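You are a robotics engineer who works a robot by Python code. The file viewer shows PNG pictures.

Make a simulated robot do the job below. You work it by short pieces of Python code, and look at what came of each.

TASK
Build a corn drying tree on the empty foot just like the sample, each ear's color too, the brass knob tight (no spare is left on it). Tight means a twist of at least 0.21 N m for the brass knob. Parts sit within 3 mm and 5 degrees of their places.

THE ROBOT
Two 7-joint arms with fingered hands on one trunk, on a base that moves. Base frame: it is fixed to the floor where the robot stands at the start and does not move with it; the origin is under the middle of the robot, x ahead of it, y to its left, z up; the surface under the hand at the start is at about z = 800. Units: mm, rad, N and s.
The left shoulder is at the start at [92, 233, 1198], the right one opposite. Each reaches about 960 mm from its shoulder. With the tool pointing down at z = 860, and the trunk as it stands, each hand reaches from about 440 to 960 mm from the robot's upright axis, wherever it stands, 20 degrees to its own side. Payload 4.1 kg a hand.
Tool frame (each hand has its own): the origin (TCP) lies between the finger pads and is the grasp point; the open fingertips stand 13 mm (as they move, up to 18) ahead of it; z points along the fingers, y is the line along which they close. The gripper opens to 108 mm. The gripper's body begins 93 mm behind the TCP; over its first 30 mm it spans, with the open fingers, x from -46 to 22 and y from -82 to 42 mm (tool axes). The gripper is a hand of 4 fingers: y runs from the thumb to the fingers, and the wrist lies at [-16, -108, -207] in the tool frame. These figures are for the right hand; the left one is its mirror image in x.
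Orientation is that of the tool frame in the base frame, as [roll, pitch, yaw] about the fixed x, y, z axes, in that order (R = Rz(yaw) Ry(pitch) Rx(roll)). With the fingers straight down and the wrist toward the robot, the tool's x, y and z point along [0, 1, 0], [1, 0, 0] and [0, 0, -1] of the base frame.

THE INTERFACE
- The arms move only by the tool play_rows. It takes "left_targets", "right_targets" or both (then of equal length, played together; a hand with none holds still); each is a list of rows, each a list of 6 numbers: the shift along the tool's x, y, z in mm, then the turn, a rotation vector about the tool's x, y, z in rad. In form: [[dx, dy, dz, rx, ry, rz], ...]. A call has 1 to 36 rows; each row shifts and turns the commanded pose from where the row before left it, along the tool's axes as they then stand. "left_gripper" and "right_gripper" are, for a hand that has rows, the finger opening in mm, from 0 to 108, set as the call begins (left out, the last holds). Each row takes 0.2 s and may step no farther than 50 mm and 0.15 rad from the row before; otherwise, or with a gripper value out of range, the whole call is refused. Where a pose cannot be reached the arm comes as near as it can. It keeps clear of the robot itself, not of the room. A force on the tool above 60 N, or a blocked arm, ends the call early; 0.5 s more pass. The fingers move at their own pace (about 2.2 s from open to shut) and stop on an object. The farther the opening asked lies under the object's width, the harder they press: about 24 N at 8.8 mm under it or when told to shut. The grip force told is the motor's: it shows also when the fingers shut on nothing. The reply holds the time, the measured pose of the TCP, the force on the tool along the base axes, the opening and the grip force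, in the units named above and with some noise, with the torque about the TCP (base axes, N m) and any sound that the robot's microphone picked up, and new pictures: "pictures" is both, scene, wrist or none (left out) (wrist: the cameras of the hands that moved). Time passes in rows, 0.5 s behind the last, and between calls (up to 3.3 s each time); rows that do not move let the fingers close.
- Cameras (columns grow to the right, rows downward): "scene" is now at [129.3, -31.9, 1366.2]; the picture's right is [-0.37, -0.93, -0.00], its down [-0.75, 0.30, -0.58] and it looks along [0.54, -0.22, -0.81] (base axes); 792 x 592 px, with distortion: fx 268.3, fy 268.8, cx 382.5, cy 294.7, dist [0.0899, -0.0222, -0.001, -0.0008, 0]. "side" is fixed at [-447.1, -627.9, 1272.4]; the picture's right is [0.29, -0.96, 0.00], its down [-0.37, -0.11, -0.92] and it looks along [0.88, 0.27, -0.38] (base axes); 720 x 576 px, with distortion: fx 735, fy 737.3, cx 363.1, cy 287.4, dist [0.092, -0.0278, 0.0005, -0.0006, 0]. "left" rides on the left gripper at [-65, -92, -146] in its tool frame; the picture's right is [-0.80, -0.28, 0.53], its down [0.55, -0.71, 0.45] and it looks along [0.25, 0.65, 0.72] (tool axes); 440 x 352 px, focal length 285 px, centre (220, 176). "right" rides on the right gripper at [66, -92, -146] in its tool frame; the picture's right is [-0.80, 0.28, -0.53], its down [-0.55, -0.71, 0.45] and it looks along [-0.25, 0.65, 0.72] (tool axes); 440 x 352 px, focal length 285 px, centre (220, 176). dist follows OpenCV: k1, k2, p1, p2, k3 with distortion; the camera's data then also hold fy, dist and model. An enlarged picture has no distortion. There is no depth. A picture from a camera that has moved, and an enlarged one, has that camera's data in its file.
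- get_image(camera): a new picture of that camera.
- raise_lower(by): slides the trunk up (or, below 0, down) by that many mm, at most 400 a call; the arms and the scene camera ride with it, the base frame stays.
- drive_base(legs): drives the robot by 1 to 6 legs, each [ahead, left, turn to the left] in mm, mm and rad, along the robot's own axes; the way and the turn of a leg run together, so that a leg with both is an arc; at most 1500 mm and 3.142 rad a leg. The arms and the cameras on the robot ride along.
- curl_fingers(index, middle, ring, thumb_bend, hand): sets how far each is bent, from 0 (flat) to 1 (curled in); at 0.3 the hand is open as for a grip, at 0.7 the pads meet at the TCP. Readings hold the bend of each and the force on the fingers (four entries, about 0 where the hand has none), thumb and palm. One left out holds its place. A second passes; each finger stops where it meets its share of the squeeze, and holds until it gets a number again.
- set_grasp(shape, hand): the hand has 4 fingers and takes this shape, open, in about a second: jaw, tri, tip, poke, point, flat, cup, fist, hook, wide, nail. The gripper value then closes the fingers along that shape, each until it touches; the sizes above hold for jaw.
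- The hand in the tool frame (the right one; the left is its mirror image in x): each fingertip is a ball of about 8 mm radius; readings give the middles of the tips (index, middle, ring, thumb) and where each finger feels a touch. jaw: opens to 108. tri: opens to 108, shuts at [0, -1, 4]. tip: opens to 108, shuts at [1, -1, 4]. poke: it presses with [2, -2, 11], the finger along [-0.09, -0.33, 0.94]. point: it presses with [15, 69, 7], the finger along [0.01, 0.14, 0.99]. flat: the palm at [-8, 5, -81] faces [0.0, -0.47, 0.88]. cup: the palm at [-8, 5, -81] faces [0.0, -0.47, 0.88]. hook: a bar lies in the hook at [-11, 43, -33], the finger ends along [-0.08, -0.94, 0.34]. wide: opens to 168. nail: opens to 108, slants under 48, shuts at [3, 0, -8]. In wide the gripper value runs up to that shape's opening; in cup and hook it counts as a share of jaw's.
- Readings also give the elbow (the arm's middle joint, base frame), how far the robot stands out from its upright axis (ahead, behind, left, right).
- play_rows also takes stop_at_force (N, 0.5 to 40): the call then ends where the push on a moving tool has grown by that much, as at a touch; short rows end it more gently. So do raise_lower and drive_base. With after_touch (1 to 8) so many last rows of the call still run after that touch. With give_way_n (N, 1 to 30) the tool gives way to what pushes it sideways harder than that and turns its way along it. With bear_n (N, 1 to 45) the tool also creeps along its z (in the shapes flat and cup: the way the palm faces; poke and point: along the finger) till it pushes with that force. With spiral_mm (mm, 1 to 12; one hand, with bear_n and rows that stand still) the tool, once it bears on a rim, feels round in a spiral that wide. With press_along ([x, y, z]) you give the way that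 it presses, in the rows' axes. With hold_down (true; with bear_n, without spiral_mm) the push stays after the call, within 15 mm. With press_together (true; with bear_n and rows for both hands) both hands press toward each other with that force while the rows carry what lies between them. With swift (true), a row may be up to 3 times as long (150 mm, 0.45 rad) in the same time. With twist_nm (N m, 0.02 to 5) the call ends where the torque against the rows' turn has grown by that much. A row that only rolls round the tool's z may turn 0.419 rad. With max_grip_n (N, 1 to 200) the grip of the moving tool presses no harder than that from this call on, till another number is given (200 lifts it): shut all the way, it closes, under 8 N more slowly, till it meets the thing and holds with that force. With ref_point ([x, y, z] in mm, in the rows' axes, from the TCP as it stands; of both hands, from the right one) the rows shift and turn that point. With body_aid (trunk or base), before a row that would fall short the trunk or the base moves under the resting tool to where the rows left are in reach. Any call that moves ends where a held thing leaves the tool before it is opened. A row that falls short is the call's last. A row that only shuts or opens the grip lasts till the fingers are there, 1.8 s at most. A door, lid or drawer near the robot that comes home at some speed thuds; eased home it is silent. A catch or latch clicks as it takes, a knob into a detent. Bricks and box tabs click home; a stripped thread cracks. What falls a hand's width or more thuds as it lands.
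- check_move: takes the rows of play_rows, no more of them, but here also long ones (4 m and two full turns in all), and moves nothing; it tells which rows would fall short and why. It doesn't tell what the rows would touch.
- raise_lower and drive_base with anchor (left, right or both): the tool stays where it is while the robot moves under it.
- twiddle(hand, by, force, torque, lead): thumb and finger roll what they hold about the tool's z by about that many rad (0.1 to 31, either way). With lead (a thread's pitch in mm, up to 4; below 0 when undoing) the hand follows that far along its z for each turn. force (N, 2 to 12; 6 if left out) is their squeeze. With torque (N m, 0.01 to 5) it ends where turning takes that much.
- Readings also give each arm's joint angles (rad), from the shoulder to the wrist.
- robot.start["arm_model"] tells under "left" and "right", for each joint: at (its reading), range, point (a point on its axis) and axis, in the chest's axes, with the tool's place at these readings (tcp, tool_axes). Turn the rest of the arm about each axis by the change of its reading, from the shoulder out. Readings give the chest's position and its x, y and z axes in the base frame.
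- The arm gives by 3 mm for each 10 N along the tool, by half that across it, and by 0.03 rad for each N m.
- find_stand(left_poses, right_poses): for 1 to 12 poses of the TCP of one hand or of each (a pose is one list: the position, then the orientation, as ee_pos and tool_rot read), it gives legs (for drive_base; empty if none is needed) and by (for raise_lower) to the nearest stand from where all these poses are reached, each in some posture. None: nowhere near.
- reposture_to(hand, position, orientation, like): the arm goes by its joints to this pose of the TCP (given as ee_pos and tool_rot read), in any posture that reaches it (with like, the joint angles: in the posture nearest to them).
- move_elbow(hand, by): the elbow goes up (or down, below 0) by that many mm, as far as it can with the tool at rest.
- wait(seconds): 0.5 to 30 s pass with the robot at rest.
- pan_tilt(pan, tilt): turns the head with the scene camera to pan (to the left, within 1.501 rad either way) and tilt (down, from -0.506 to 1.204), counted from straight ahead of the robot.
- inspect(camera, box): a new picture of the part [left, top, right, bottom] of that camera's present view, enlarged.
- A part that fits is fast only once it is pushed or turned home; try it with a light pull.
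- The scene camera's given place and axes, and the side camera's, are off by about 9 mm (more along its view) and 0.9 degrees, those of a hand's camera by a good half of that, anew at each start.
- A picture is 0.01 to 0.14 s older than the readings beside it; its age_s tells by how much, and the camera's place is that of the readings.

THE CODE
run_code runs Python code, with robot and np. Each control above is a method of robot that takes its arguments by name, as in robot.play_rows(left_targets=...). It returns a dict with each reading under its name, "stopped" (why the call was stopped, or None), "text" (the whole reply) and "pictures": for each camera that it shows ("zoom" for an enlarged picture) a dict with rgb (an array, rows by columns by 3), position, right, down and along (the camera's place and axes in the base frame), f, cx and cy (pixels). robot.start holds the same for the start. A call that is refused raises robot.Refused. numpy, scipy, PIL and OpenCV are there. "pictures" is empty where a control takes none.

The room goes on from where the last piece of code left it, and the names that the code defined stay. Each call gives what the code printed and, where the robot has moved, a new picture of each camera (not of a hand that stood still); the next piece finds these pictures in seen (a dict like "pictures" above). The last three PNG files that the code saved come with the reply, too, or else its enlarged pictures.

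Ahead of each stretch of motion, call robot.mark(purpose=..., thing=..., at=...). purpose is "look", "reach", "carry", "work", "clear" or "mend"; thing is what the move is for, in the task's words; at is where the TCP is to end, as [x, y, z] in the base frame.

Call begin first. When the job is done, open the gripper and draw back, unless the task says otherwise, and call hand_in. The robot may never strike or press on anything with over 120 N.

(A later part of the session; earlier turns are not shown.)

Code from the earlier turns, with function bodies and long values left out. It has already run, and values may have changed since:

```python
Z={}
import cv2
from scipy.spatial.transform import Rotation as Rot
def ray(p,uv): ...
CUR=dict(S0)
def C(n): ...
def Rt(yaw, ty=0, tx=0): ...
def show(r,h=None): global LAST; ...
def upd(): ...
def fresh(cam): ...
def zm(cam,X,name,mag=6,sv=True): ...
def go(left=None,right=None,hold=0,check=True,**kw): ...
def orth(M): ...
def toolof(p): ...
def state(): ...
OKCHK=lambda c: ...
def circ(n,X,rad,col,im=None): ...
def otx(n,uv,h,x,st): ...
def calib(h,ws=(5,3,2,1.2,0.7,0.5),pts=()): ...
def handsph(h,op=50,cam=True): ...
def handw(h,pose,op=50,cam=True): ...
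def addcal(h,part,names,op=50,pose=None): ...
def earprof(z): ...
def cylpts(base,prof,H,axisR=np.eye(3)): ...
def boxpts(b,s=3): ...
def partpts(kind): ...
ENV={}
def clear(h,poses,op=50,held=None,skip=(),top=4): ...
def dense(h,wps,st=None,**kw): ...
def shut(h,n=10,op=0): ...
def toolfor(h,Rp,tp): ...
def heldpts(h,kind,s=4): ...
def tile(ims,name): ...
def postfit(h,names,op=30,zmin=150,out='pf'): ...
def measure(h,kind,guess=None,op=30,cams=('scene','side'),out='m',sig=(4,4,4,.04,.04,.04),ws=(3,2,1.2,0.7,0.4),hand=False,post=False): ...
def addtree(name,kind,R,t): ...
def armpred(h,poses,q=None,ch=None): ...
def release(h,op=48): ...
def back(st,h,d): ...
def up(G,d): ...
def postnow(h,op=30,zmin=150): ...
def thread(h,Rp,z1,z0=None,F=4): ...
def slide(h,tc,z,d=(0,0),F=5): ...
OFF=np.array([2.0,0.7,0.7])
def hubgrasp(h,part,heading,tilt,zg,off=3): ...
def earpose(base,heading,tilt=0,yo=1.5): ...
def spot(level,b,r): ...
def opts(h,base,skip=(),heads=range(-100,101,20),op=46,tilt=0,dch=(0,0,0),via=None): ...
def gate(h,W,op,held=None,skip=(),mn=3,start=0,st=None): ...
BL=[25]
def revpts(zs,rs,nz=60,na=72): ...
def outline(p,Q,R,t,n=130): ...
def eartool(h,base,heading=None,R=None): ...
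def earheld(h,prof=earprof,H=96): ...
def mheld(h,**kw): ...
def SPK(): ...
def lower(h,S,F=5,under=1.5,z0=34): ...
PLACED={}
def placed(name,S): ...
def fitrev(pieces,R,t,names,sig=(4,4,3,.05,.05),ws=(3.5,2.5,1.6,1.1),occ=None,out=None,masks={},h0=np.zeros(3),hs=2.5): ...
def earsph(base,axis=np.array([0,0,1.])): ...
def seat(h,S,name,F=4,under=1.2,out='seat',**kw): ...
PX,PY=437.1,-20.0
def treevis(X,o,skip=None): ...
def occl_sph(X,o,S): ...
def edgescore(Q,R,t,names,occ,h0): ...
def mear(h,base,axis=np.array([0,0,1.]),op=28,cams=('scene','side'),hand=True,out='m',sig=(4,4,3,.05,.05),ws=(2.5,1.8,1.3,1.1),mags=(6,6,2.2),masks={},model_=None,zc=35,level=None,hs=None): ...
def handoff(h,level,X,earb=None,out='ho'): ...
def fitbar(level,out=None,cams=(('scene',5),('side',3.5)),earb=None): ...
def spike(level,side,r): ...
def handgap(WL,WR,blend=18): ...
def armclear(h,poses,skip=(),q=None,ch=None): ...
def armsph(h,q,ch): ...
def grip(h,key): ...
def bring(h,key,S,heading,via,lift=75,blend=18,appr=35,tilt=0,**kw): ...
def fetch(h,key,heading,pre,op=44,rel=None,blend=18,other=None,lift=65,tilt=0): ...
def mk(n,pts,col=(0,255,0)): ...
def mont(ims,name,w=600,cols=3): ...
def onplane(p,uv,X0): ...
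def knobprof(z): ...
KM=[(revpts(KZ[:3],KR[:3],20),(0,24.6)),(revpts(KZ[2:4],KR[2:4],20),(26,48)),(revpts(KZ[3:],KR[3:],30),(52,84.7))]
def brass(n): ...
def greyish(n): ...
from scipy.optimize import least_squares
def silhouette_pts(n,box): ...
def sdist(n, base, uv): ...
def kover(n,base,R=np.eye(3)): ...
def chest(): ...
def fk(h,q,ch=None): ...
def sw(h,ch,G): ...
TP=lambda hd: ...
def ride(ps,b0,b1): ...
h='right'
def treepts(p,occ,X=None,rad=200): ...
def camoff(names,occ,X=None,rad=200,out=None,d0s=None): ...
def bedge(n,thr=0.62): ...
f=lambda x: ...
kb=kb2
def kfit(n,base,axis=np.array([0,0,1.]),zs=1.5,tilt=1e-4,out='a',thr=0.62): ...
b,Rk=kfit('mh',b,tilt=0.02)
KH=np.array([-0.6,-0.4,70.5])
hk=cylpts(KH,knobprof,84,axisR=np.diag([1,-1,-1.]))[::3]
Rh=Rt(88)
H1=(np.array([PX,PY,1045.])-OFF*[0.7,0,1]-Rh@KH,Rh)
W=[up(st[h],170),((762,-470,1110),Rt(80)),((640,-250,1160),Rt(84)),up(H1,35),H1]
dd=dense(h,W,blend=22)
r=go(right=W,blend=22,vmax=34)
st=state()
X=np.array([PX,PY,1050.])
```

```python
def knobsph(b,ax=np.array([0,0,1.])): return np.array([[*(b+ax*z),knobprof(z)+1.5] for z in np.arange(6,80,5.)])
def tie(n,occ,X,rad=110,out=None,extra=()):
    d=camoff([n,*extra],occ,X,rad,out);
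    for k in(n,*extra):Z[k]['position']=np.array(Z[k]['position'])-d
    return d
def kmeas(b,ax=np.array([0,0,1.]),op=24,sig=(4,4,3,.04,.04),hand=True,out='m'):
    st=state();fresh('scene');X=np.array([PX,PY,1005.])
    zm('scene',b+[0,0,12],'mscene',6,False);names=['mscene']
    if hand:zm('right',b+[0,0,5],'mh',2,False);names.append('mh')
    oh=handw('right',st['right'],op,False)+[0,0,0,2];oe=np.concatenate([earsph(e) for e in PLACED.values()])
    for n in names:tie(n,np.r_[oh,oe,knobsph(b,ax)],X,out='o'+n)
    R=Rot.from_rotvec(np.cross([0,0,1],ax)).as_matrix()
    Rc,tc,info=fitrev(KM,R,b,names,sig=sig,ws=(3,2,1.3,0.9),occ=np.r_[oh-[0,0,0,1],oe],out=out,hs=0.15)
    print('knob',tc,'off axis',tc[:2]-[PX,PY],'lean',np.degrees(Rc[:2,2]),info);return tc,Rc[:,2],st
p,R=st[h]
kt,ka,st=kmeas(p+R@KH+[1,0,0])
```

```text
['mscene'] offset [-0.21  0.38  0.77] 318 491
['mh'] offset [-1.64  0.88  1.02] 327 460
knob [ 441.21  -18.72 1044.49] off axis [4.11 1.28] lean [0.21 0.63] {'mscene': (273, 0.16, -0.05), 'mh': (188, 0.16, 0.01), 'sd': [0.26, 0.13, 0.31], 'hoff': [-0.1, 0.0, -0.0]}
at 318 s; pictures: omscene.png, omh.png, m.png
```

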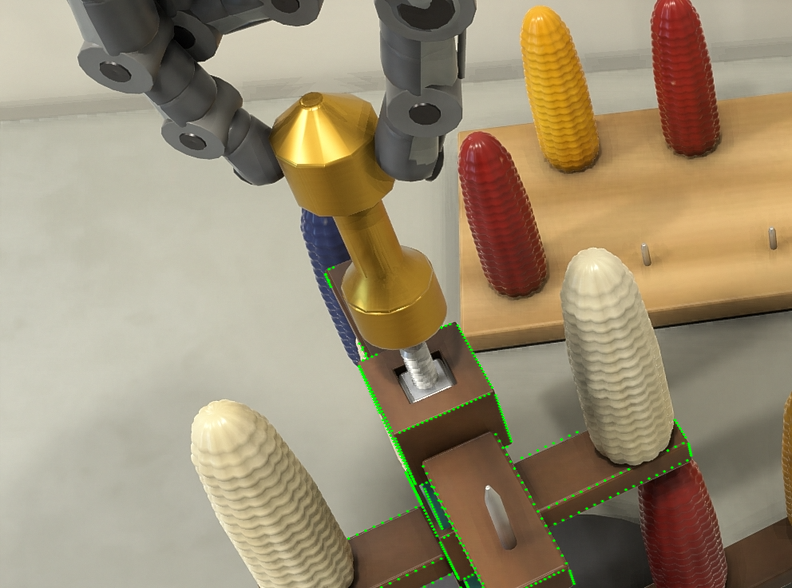

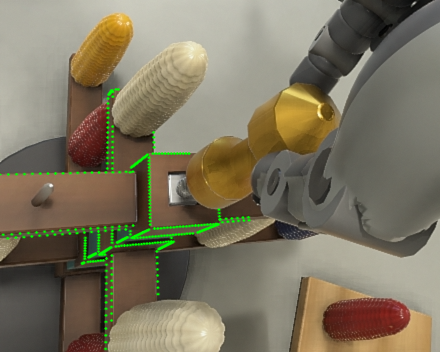

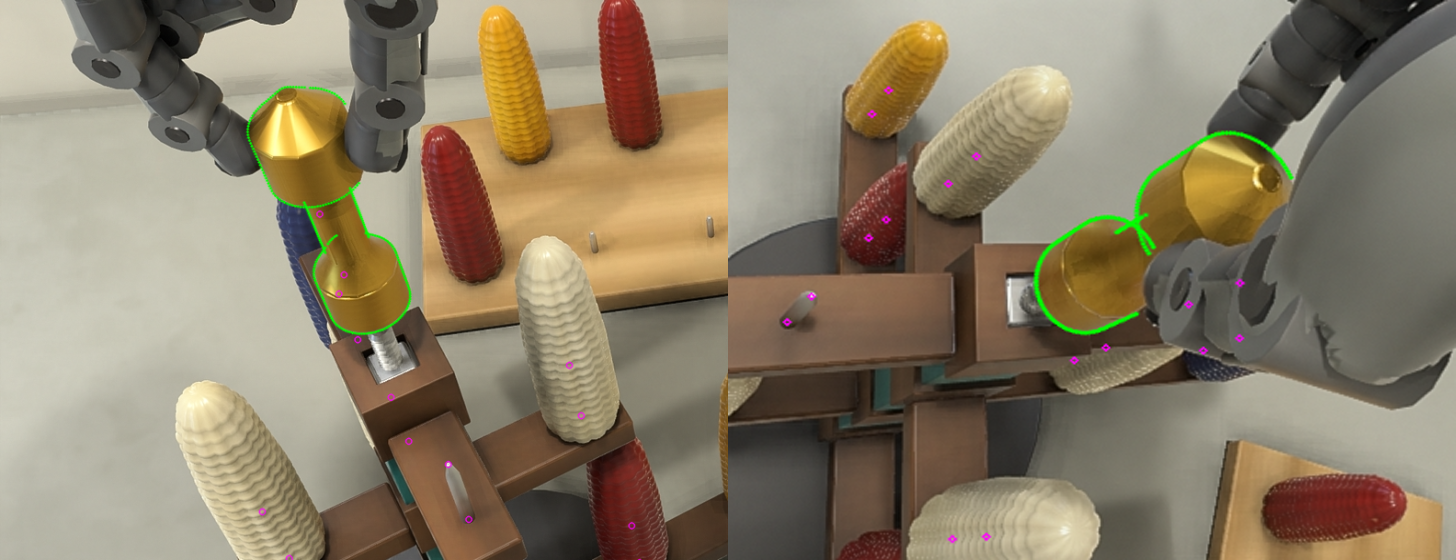

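```python
def shift(h,d,n=2,rv=(0,0,0),**kw):
    R=state()[h][1];row=np.r_[R.T@np.array(d,float),R.T@np.array(rv,float)]/n
    return show(robot.play_rows(**{h+'_targets':[row.tolist()]*n},**kw),h)
r=shift(h,[PX-kt[0],PY-kt[1],1038-kt[2]],n=2)
upd();kt,ka,st=kmeas(np.array([PX,PY,1038.]),ka)
```

```text
t 319.3 stopped: None
  right [434.1, -20.9, 1108.8] [-3.138, 0.001, 3.101] F [-0.5, -0.2, -1.5] T [-0.04, -0.03, 0.01] open 22.6 grip 11.9 ff [11.6, 0.0, 0.0, 0.0, 11.6, 0.1]
    q [1.302, 0.916, -0.948, 2.409, 1.37, -1.199, 0.581] elbow [515.7, -456.0, 1232.2] tips [[0.3, 17.5, 2.9], [-9.4, -2.8, -63.2], [-27.4, -4.2, -71.5], [-0.9, -19.9, 3.3]]
    right_touch [[0.3, 14.2, 3.4], None, None, [-0.1, -13.9, 3.4]]
    right joints allow a turn about the tool's z of [2.967, -3.665]
['mscene'] offset [0.31 0.82 0.34] 364 492
['mh'] offset [-3.26 -0.5   0.86] 320 452
knob [ 437.67  -20.61 1037.21] off axis [ 0.57 -0.61] lean [0.26 0.82] {'mscene': (277, 0.16, -0.0), 'mh': (182, 0.16, 0.09), 'sd': [0.26, 0.13, 0.32], 'hoff': [-0.0, 0.1, 0.1]}
at 319 s; pictures: scene, right, side, omscene.png, omh.png, m.png
```

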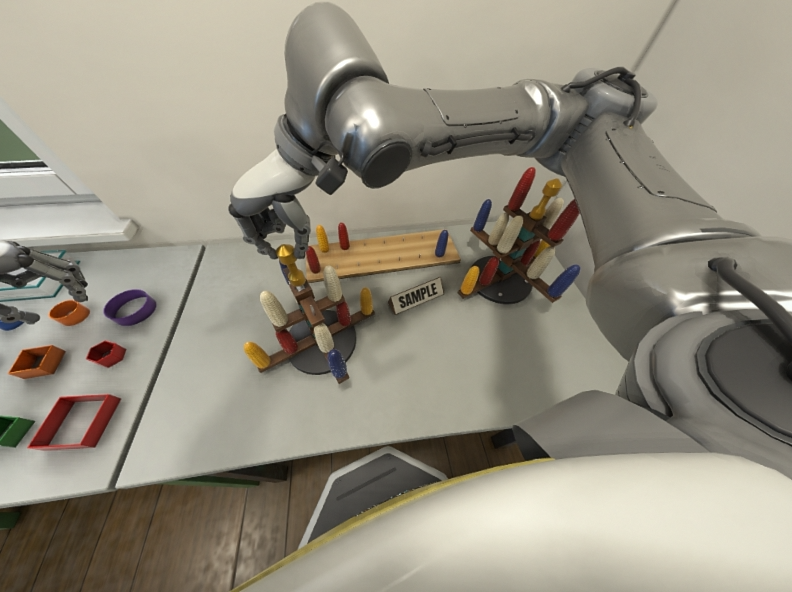

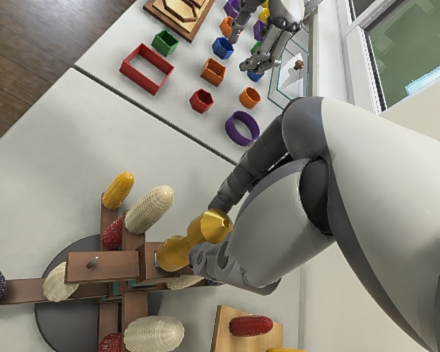

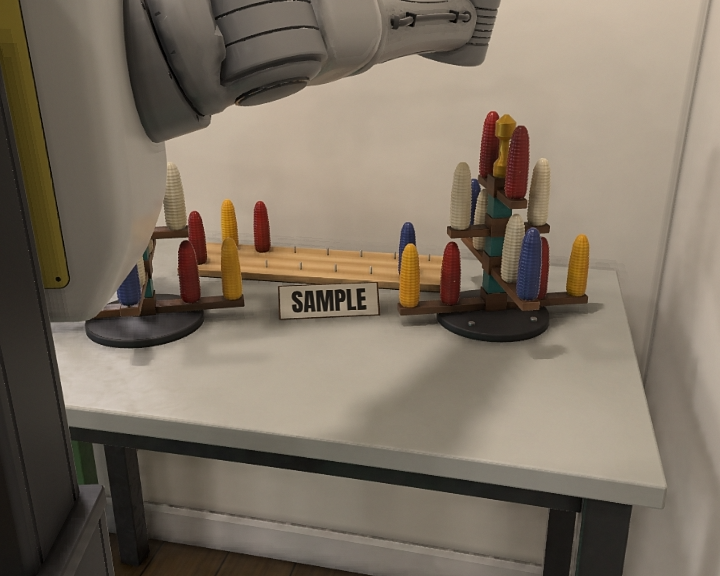

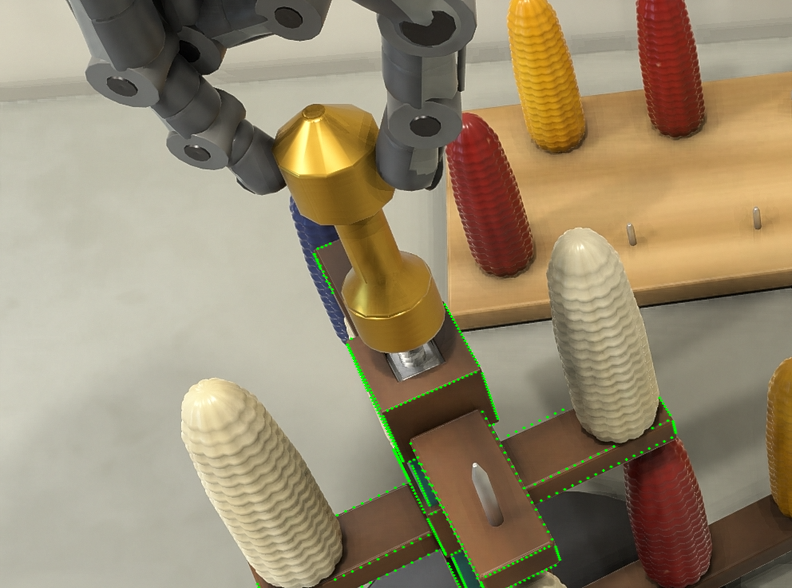

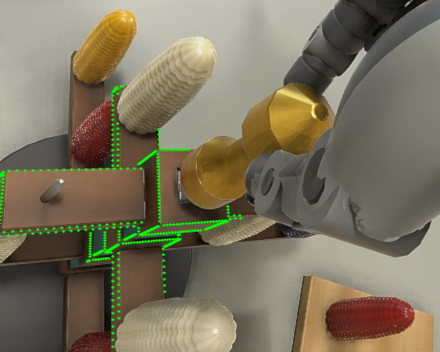

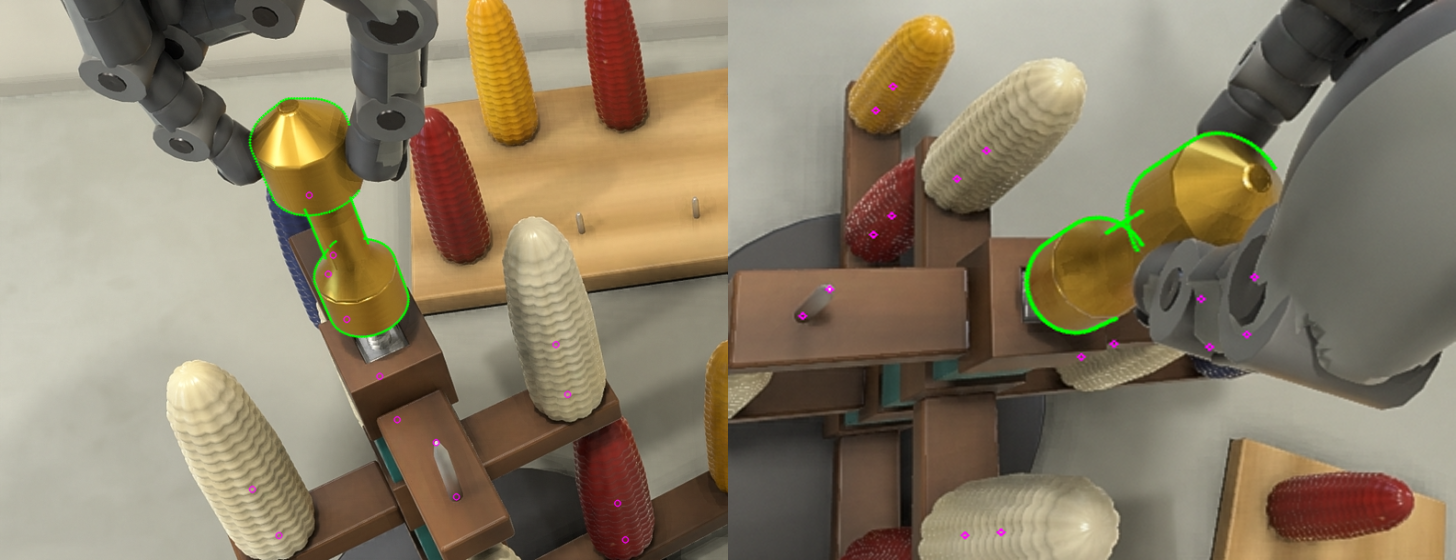

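```python
R=state()[h][1]
rows=[np.r_[R.T@[-0.6,0.35,-1.0],0,0,0].tolist()]+[np.r_[R.T@[0,0,-1.5],0,0,0].tolist()]*10+[[0.]*6]*2
r=show(robot.play_rows(right_targets=rows,stop_at_force=3),h)
upd();p,R=state()[h];kt,ka,st=kmeas(np.array([PX,PY,p[2]-70.8]),ka)
```

```text
t 322.0 stopped: stopped in row 11 (right hand): the force on the tool changed by as much as was asked; the commanded pose now lies on the row's line, as far along as the tool got
  right [433.6, -19.4, 1094.8] [-3.138, 0.001, 3.101] F [0.6, -2.2, 1.2] T [0.02, 0.04, -0.01] open 21.8 grip 12.0 ff [10.5, 0.1, 0.0, 0.1, 11.8, 0.0]
    q [1.278, 0.909, -0.965, 2.414, 1.332, -1.194, 0.585] elbow [517.7, -457.6, 1219.8] tips [[1.3, 17.6, 3.4], [-9.4, -2.8, -63.2], [-27.4, -4.2, -71.5], [-0.9, -19.9, 3.3]]
    right_touch [[0.9, 13.5, 3.6], None, None, [-0.7, -15.1, 3.2]]
    right joints allow a turn about the tool's z of [2.967, -3.665]
    stopped in row 11 (right hand) the force on the tool changed by as much as was asked; the commanded pose now lies on the row's line, as far along as the tool got
['mscene'] offset [0.32 0.77 0.23] 404 489
['mh'] offset [-1.69  0.58 -2.08] 321 443
knob [ 437.53  -19.72 1024.89] off axis [0.43 0.28] lean [-0.09 -0.16] {'mscene': (270, 0.16, 0.04), 'mh': (173, 0.12, 0.14), 'sd': [0.27, 0.14, 0.34], 'hoff': [0.0, 0.3, 0.1]}
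at 322 s; pictures: scene, right, side, omscene.png, omh.png, m.png
```

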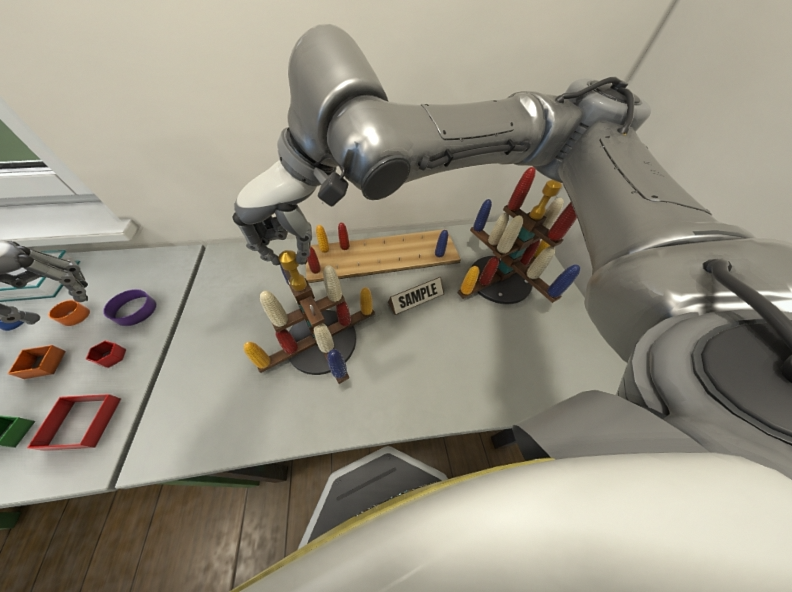

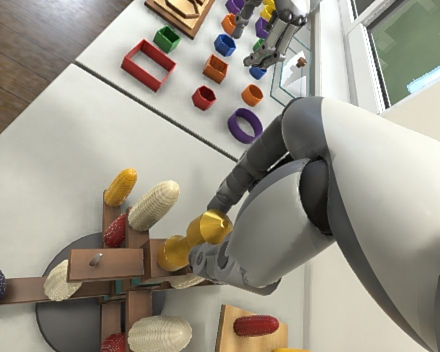

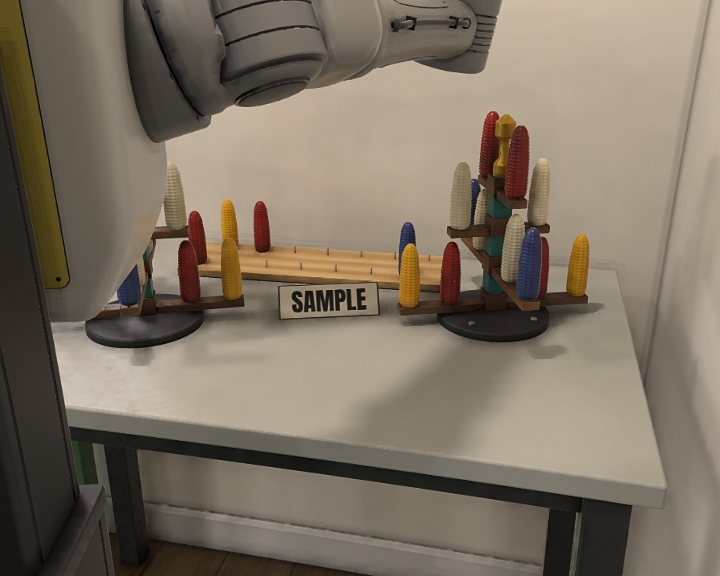

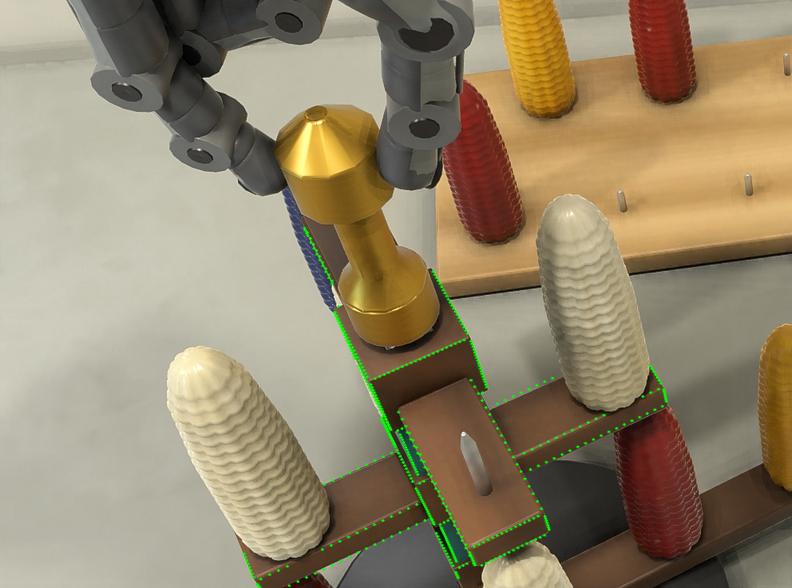

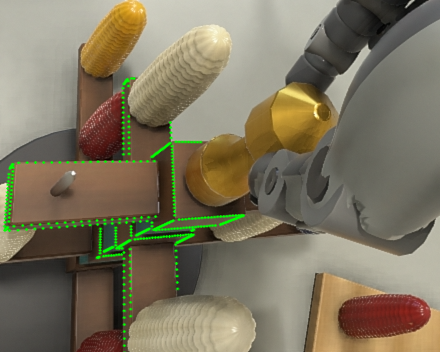

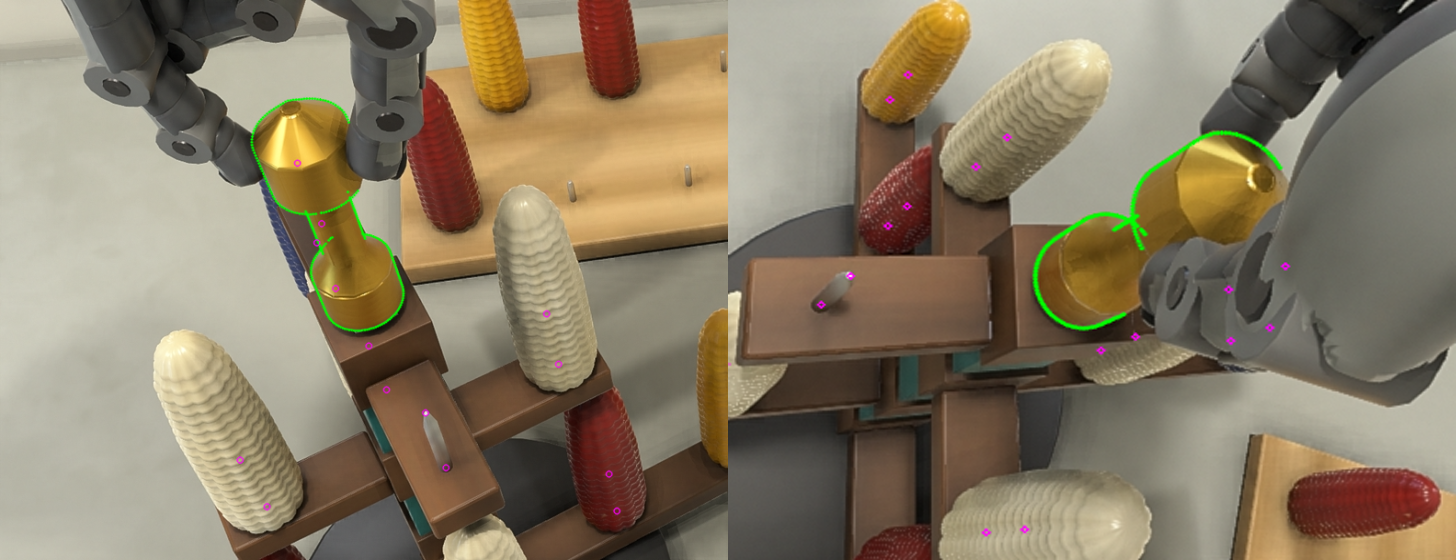

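```python
robot.mark(purpose='work',thing='brass knob',at=[433.6,-19.4,1090.0])
r=robot.twiddle(hand='right',by=19,force=6,torque=0.08,lead=1.25);show(r,h);print(r['text'][-500:])
upd();kt,ka,st=kmeas(np.array([PX,PY,1021.5]),ka,op=31)
```

```text
t 386.4 stopped: None
  right [436.2, -19.4, 1091.9] [-3.129, -0.026, 1.29] F [-0.3, -0.5, -0.5] T [0.02, -0.02, -0.01] open 32.7 grip 0.0 ff [0.0, 0.0, 0.1, 0.0, 0.1, 0.1]
    q [1.691, 0.604, -1.297, 2.386, 1.429, -2.009, 2.686] elbow [517.8, -296.4, 1323.3] tips [[0.2, 23.8, 4.0], [-9.0, -4.2, -50.9], [-27.2, -8.2, -60.1], [-1.4, -24.0, 3.9]]
    left_mean force [-0.06, -0.28, -0.12]
    right_mean force [0.09, -0.35, 0.1]
    fingers rolled 17.541
    strokes 7
, [-9.0, -4.2, -50.9], [-27.2, -8.2, -60.1], [-1.4, -24.0, 3.9]]
right_joint angles: [1.691, 0.604, -1.297, 2.386, 1.429, -2.009, 2.686]
right_elbow: [517.8, -296.4, 1323.3]
trunk travel left (down, up): [-731.0, 209.0]
robot x, y, heading: [-15.8, -161.1, 0.33]
stands out: [645.0, 289.0, 671.0, 367.0]
chest position: [-12.6, -162.1, 1221.8]
chest axes: [[0.9468, 0.3218, -0.0038], [-0.3218, 0.9468, -0.0017], [0.0031, 0.0029, 1.0]]
head pan, tilt: [-0.382, 0.942]
fingers rolled: 17.541
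strokes: 7
['mscene'] offset [0.39 0.88 0.33] 382 473
['mh'] offset [-1.75 -0.14 -0.71] 326 493
knob [ 437.71  -19.74 1021.19] off axis [0.61 0.26] lean [0.06 0.  ] {'mscene': (186, 0.11, 0.14), 'mh': (227, 0.21, -0.06), 'sd': [0.16, 0.1, 0.2], 'hoff': [-0.2, 0.1, -0.1]}
at 386 s; pictures: scene, right, side, omscene.png, omh.png, m.png
```

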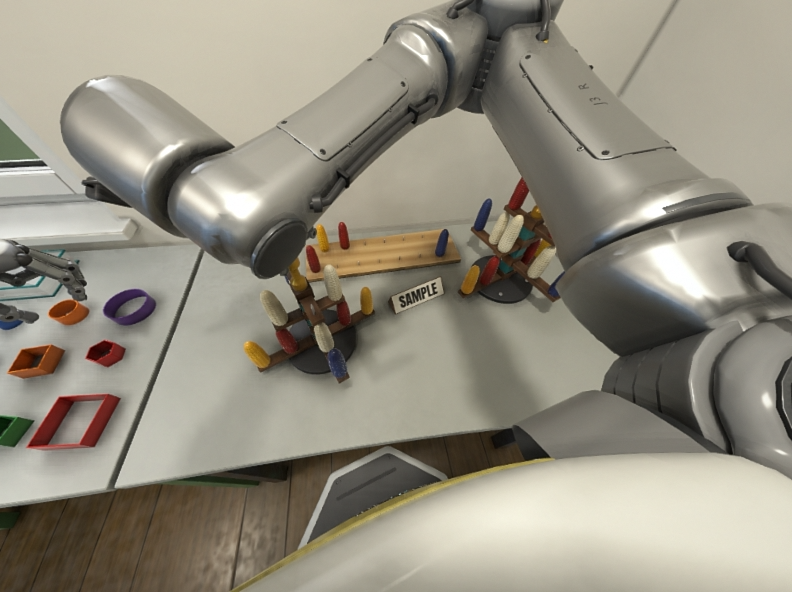

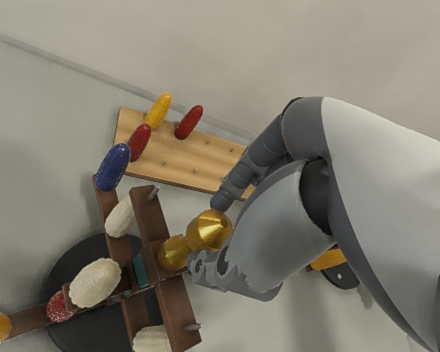

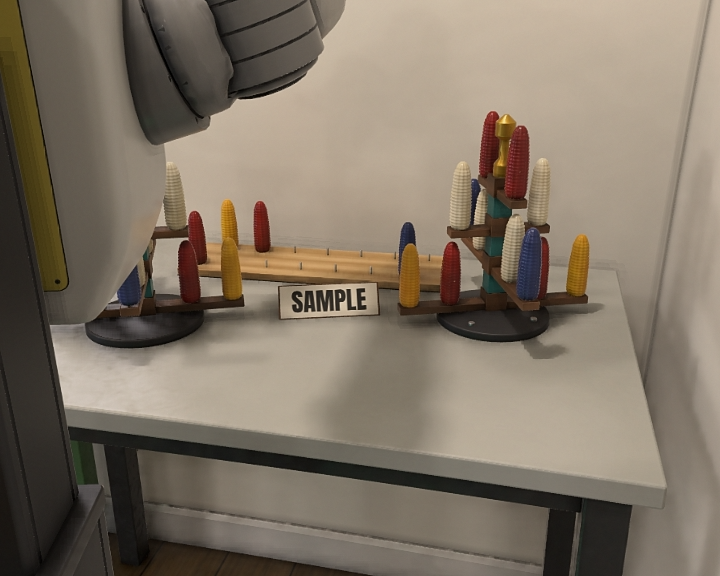

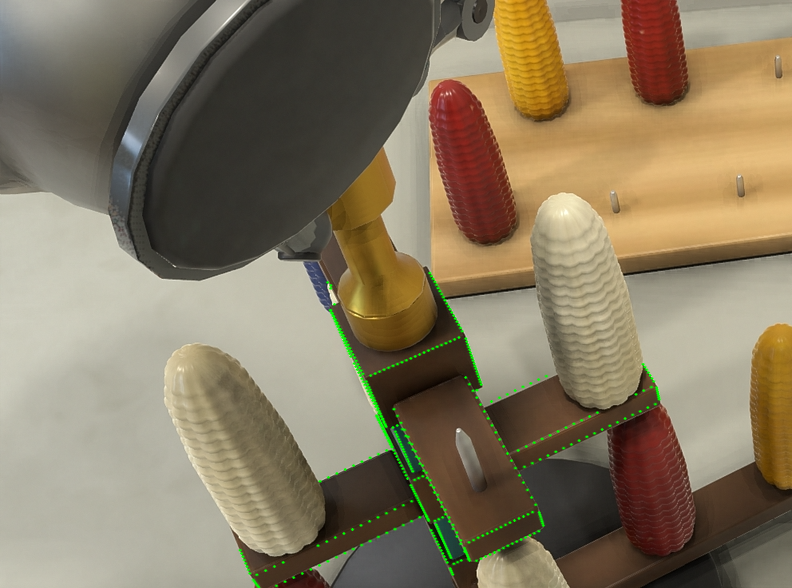

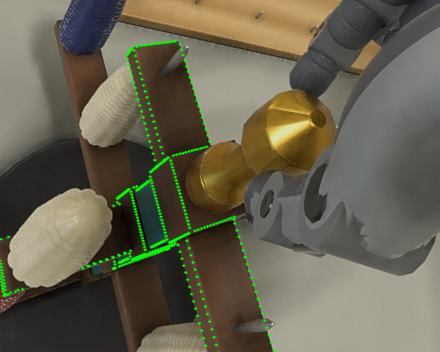

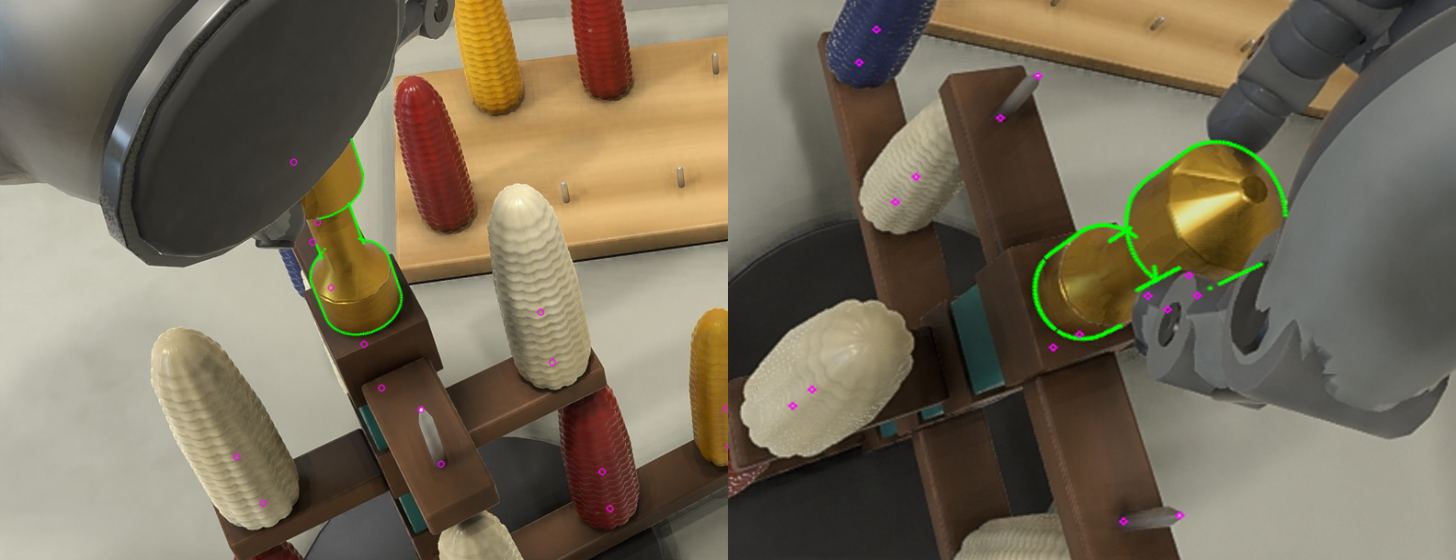

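```python
ENV['Tknob']=cylpts(np.array([PX,PY,1021.]),knobprof,84)
p,R=st[h];print(p,np.degrees(np.arctan2(R[1,1],R[0,1])))
P0=np.array([434.6,-19.8,1090.5])
W=[(P0,Rt(a)) for a in(15,50,85,118)];BL[0]=5
gate(h,W,40,skip=('Tknob',))
A=armpred(h,dense(h,W,blend=5)[::8])
for a in A:print(a[0],a[3][3].round())
def heading(R): return np.degrees(np.arctan2(R[1,1],R[0,1]))
def swing(h,P,hd,op=None,w=0.36,**kw):
    # one row sets the tool upright on the axis, pure rolls follow
    p,R=state()[h];h0=heading(R);a=np.radians(h0-hd);s=np.sign(a)*min(0.12,abs(a));R1=Rt(h0-np.degrees(s))
    rows=[np.r_[R.T@(P-p),Rot.from_matrix(R.T@R1).as_rotvec()].tolist()];a-=s;n=int(np.ceil(abs(a)/w))+1
    k=np.ones(n);k[0]=0.7;k[-1]=0.45;rows+=[[0,0,0,0,0,float(v)] for v in a*k/k.sum()]
    c=robot.check_move(**{h+'_targets':rows})['text'];assert OKCHK(c),c
    if op is not None:kw[h+'_gripper']=op
    return show(robot.play_rows(**{h+'_targets':rows},**kw),h)
r=swing(h,P0,118,op=40)
upd();kt,ka,st=kmeas(np.array([PX,PY,1021.2]),ka,op=40,out='m');print(st[h][0],heading(st[h][1]))
```

```text
[ 435.05  -19.06 1092.17] -16.010981498671534
[(('hand', 'Er58'), (40.9, 87)), (('hand', 'El58'), (41.5, 73)), (('hand', 'post'), (45.4, 89)), (('hand', 'Tbar4'), (47.9, 24))] ([('sample', (50, 36)), ('Tknob', (134, 43)), ('Er58', (178, 39))], 'margin', np.float64(0.0), 'err', np.float64(0.0), 'end q', array([ 1.12,  0.73, -0.68,  2.23,  1.67, -1.41, -0.07]), 'elbow', array([ 517., -418., 1146.]))
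[ 1.69  0.61 -1.29  2.39  1.42 -2.    2.66] [ 520. -297. 1319.]
[ 1.66  0.65 -1.3   2.44  1.3  -1.94  2.45] [ 523. -316. 1314.]
[ 1.63  0.7  -1.31  2.48  1.18 -1.85  2.24] [ 526. -337. 1308.]
[ 1.58  0.75 -1.29  2.51  1.09 -1.76  2.01] [ 528. -361. 1294.]
[ 1.22  0.6  -0.94  2.51  0.94 -1.98  1.59] [ 524. -353. 1155.]
[ 1.18  0.65 -0.9   2.51  0.95 -1.84  1.36] [ 522. -376. 1148.]
[ 1.15  0.7  -0.85  2.5   1.01 -1.69  1.14] [ 519. -398. 1145.]
[ 1.12  0.73 -0.81  2.47  1.1  -1.57  0.91] [ 517. -415. 1144.]
[ 1.11  0.76 -0.77  2.43  1.23 -1.46  0.67] [ 515. -426. 1145.]
[ 1.11  0.78 -0.74  2.38  1.37 -1.39  0.42] [ 515. -431. 1149.]
[ 1.12  0.77 -0.72  2.31  1.53 -1.36  0.17] [ 516. -430. 1153.]
[ 1.14  0.76 -0.71  2.24  1.68 -1.37 -0.08] [ 518. -422. 1157.]
t 389.1 stopped: None
  right [435.6, -20.8, 1092.5] [-3.141, 0.002, -2.654] F [-0.1, 0.2, -0.1] T [0.01, -0.03, 0.01] open 39.8 grip 0.1 ff [0.0, 0.1, 0.0, 0.0, 0.0, 0.0]
    q [1.162, 0.784, -0.738, 2.234, 1.703, -1.342, -0.11] elbow [517.3, -428.5, 1168.4] tips [[-0.5, 28.5, 4.5], [-9.0, -4.2, -50.9], [-27.2, -8.2, -60.1], [-2.3, -28.1, 3.2]]
    right joints allow a turn about the tool's z of [3.491, -3.142]
['mscene'] offset [0.28 0.68 0.4 ] 404 494
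['mh'] offset [-3.61 -0.39  0.17] 333 461
knob [ 437.27  -19.83 1021.51] off axis [0.17 0.17] lean [-0.08 -0.15] {'mscene': (294, 0.18, 0.05), 'mh': (204, 0.22, -0.08), 'sd': [0.18, 0.1, 0.21], 'hoff': [-0.0, 0.1, 0.1]}
[ 434.33  -21.29 1091.62] 118.07434529396104
at 389 s; pictures: scene, right, side, omscene.png, omh.png, m.png
```

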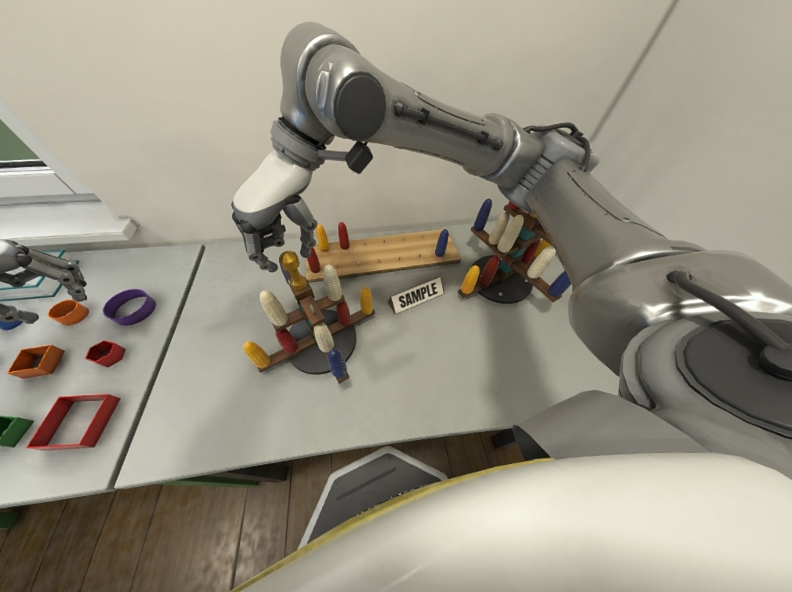

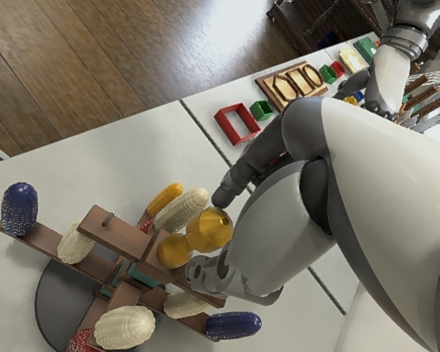

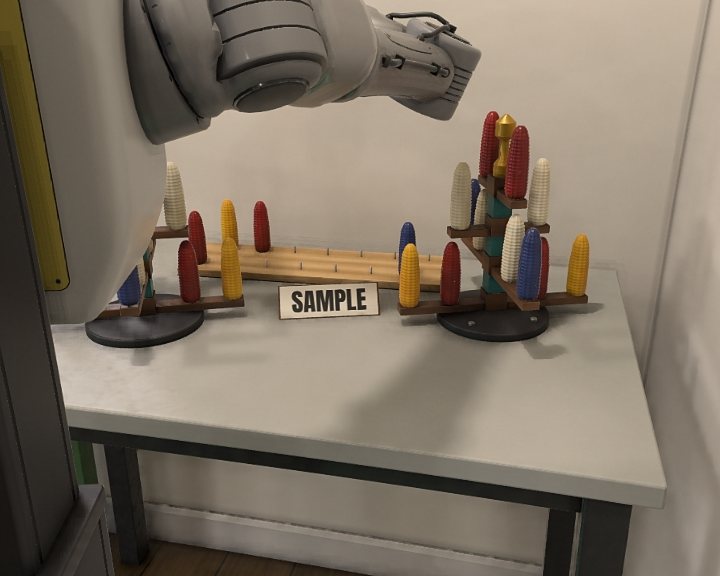

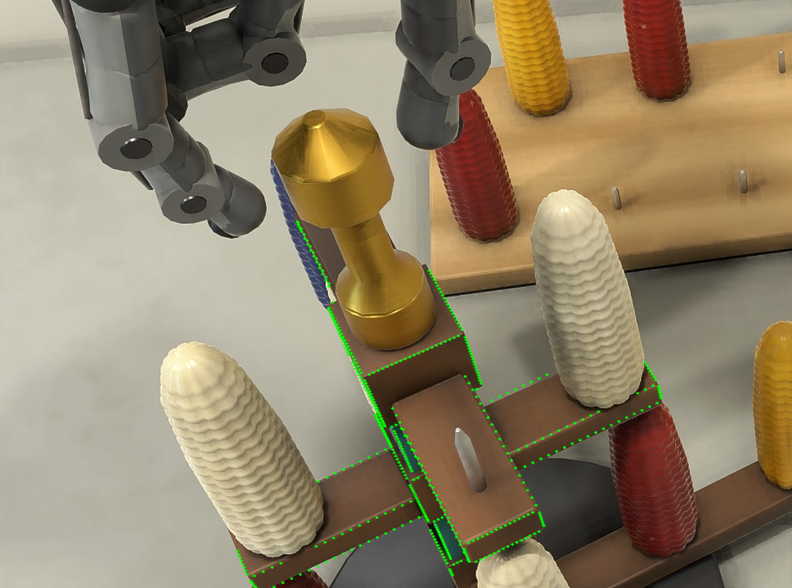

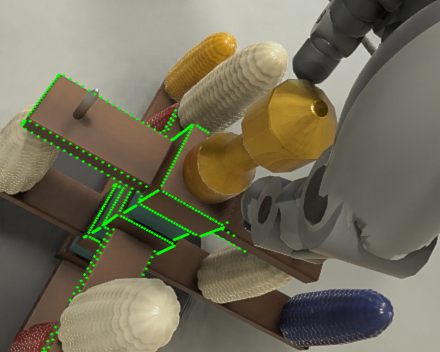

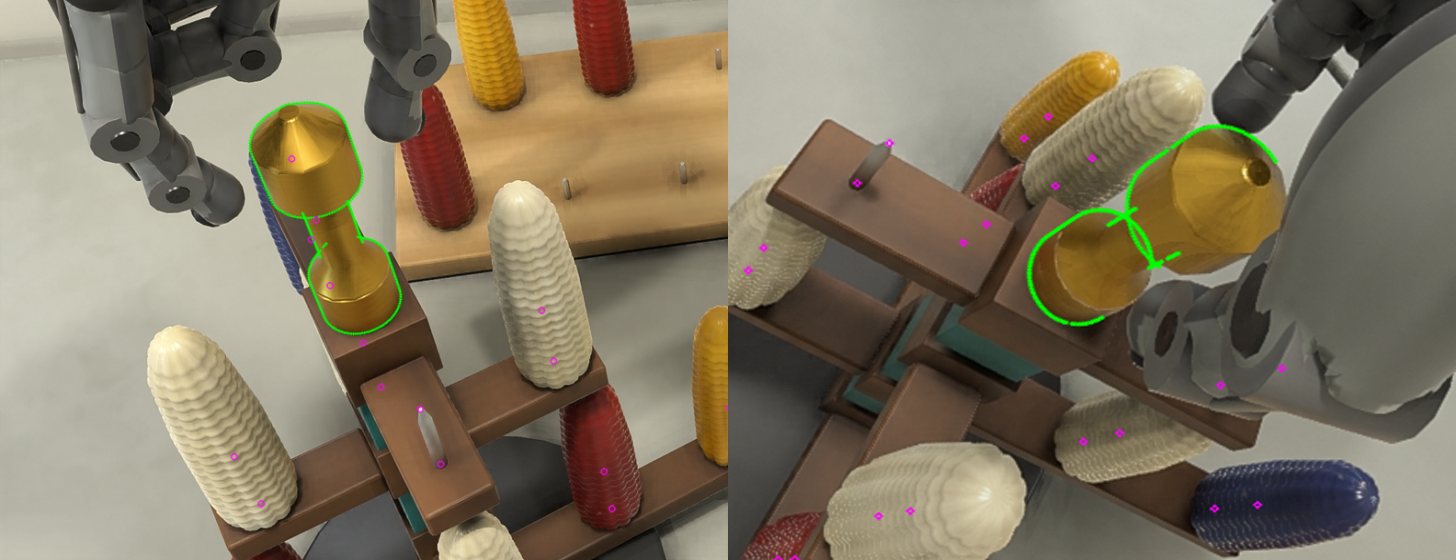

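```python
def stroke(a,grip,tw,w=0.2,d=(0,0,0)):
    R=state()[h][1]
    r=robot.play_rows(right_targets=[np.r_[R.T@np.array(d,float),0,0,0].tolist()]+[[0.]*6]*(2 if np.any(d) else 0),right_gripper=0,max_grip_n=grip)
    print('grip',r['right_grasp_force'],r['right_opening'],r.get('right_touch'),r['right_ft_force'],r['right_wrist_torque'])
    n=int(np.ceil(a/w));rows=[[0,0,-0+1.25*a/n/2/np.pi,0,0,a/n]]*n
    c=robot.check_move(right_targets=rows)['text'];assert OKCHK(c),c
    r=show(robot.play_rows(right_targets=rows,twist_nm=tw),h);print('heading',heading(state()[h][1]));return r
r=stroke(1.9,10,0.1)
upd();kt,ka,st=kmeas(np.array([PX,PY,1021.]),ka,op=26,out='m')
```

```text
grip 9.9 25.1 [[-0.1, 13.5, 3.3], None, None, [-1.3, -14.1, 2.4]] [-0.2, 1.4, -0.7] [-0.02, -0.05, -0.01]
t 393.9 stopped: None
  right [436.9, -20.9, 1090.3] [3.138, 0.0, 1.73] F [0.9, -1.4, 0.0] T [-0.02, -0.04, 0.03] open 25.3 grip 9.8 ff [9.1, 0.0, 0.0, 0.0, 8.3, 0.0]
    q [1.485, 0.632, -1.183, 2.482, 1.119, -2.018, 2.18] elbow [530.1, -329.8, 1254.2] tips [[-0.3, 18.3, 4.6], [-8.8, -3.4, -61.6], [-27.0, -4.8, -71.7], [-1.4, -20.5, 1.6]]
    right_touch [[0.3, 13.0, 3.9], None, None, [-0.9, -14.7, 1.4]]
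    right joints allow a turn about the tool's z of [1.571, -5.061]
heading 9.187448249971952
['mscene'] offset [0.57 0.96 0.16] 396 475
['mh'] offset [-1.07  0.43 -0.39] 344 529
knob [ 437.88  -19.67 1020.72] off axis [0.78 0.33] lean [-0.28 -0.14] {'mscene': (88, 0.15, 0.17), 'mh': (196, 0.2, 0.09), 'sd': [0.23, 0.11, 0.33], 'hoff': [-0.1, 0.0, -0.1]}
at 394 s; pictures: scene, right, side, omscene.png, omh.png, m.png
```

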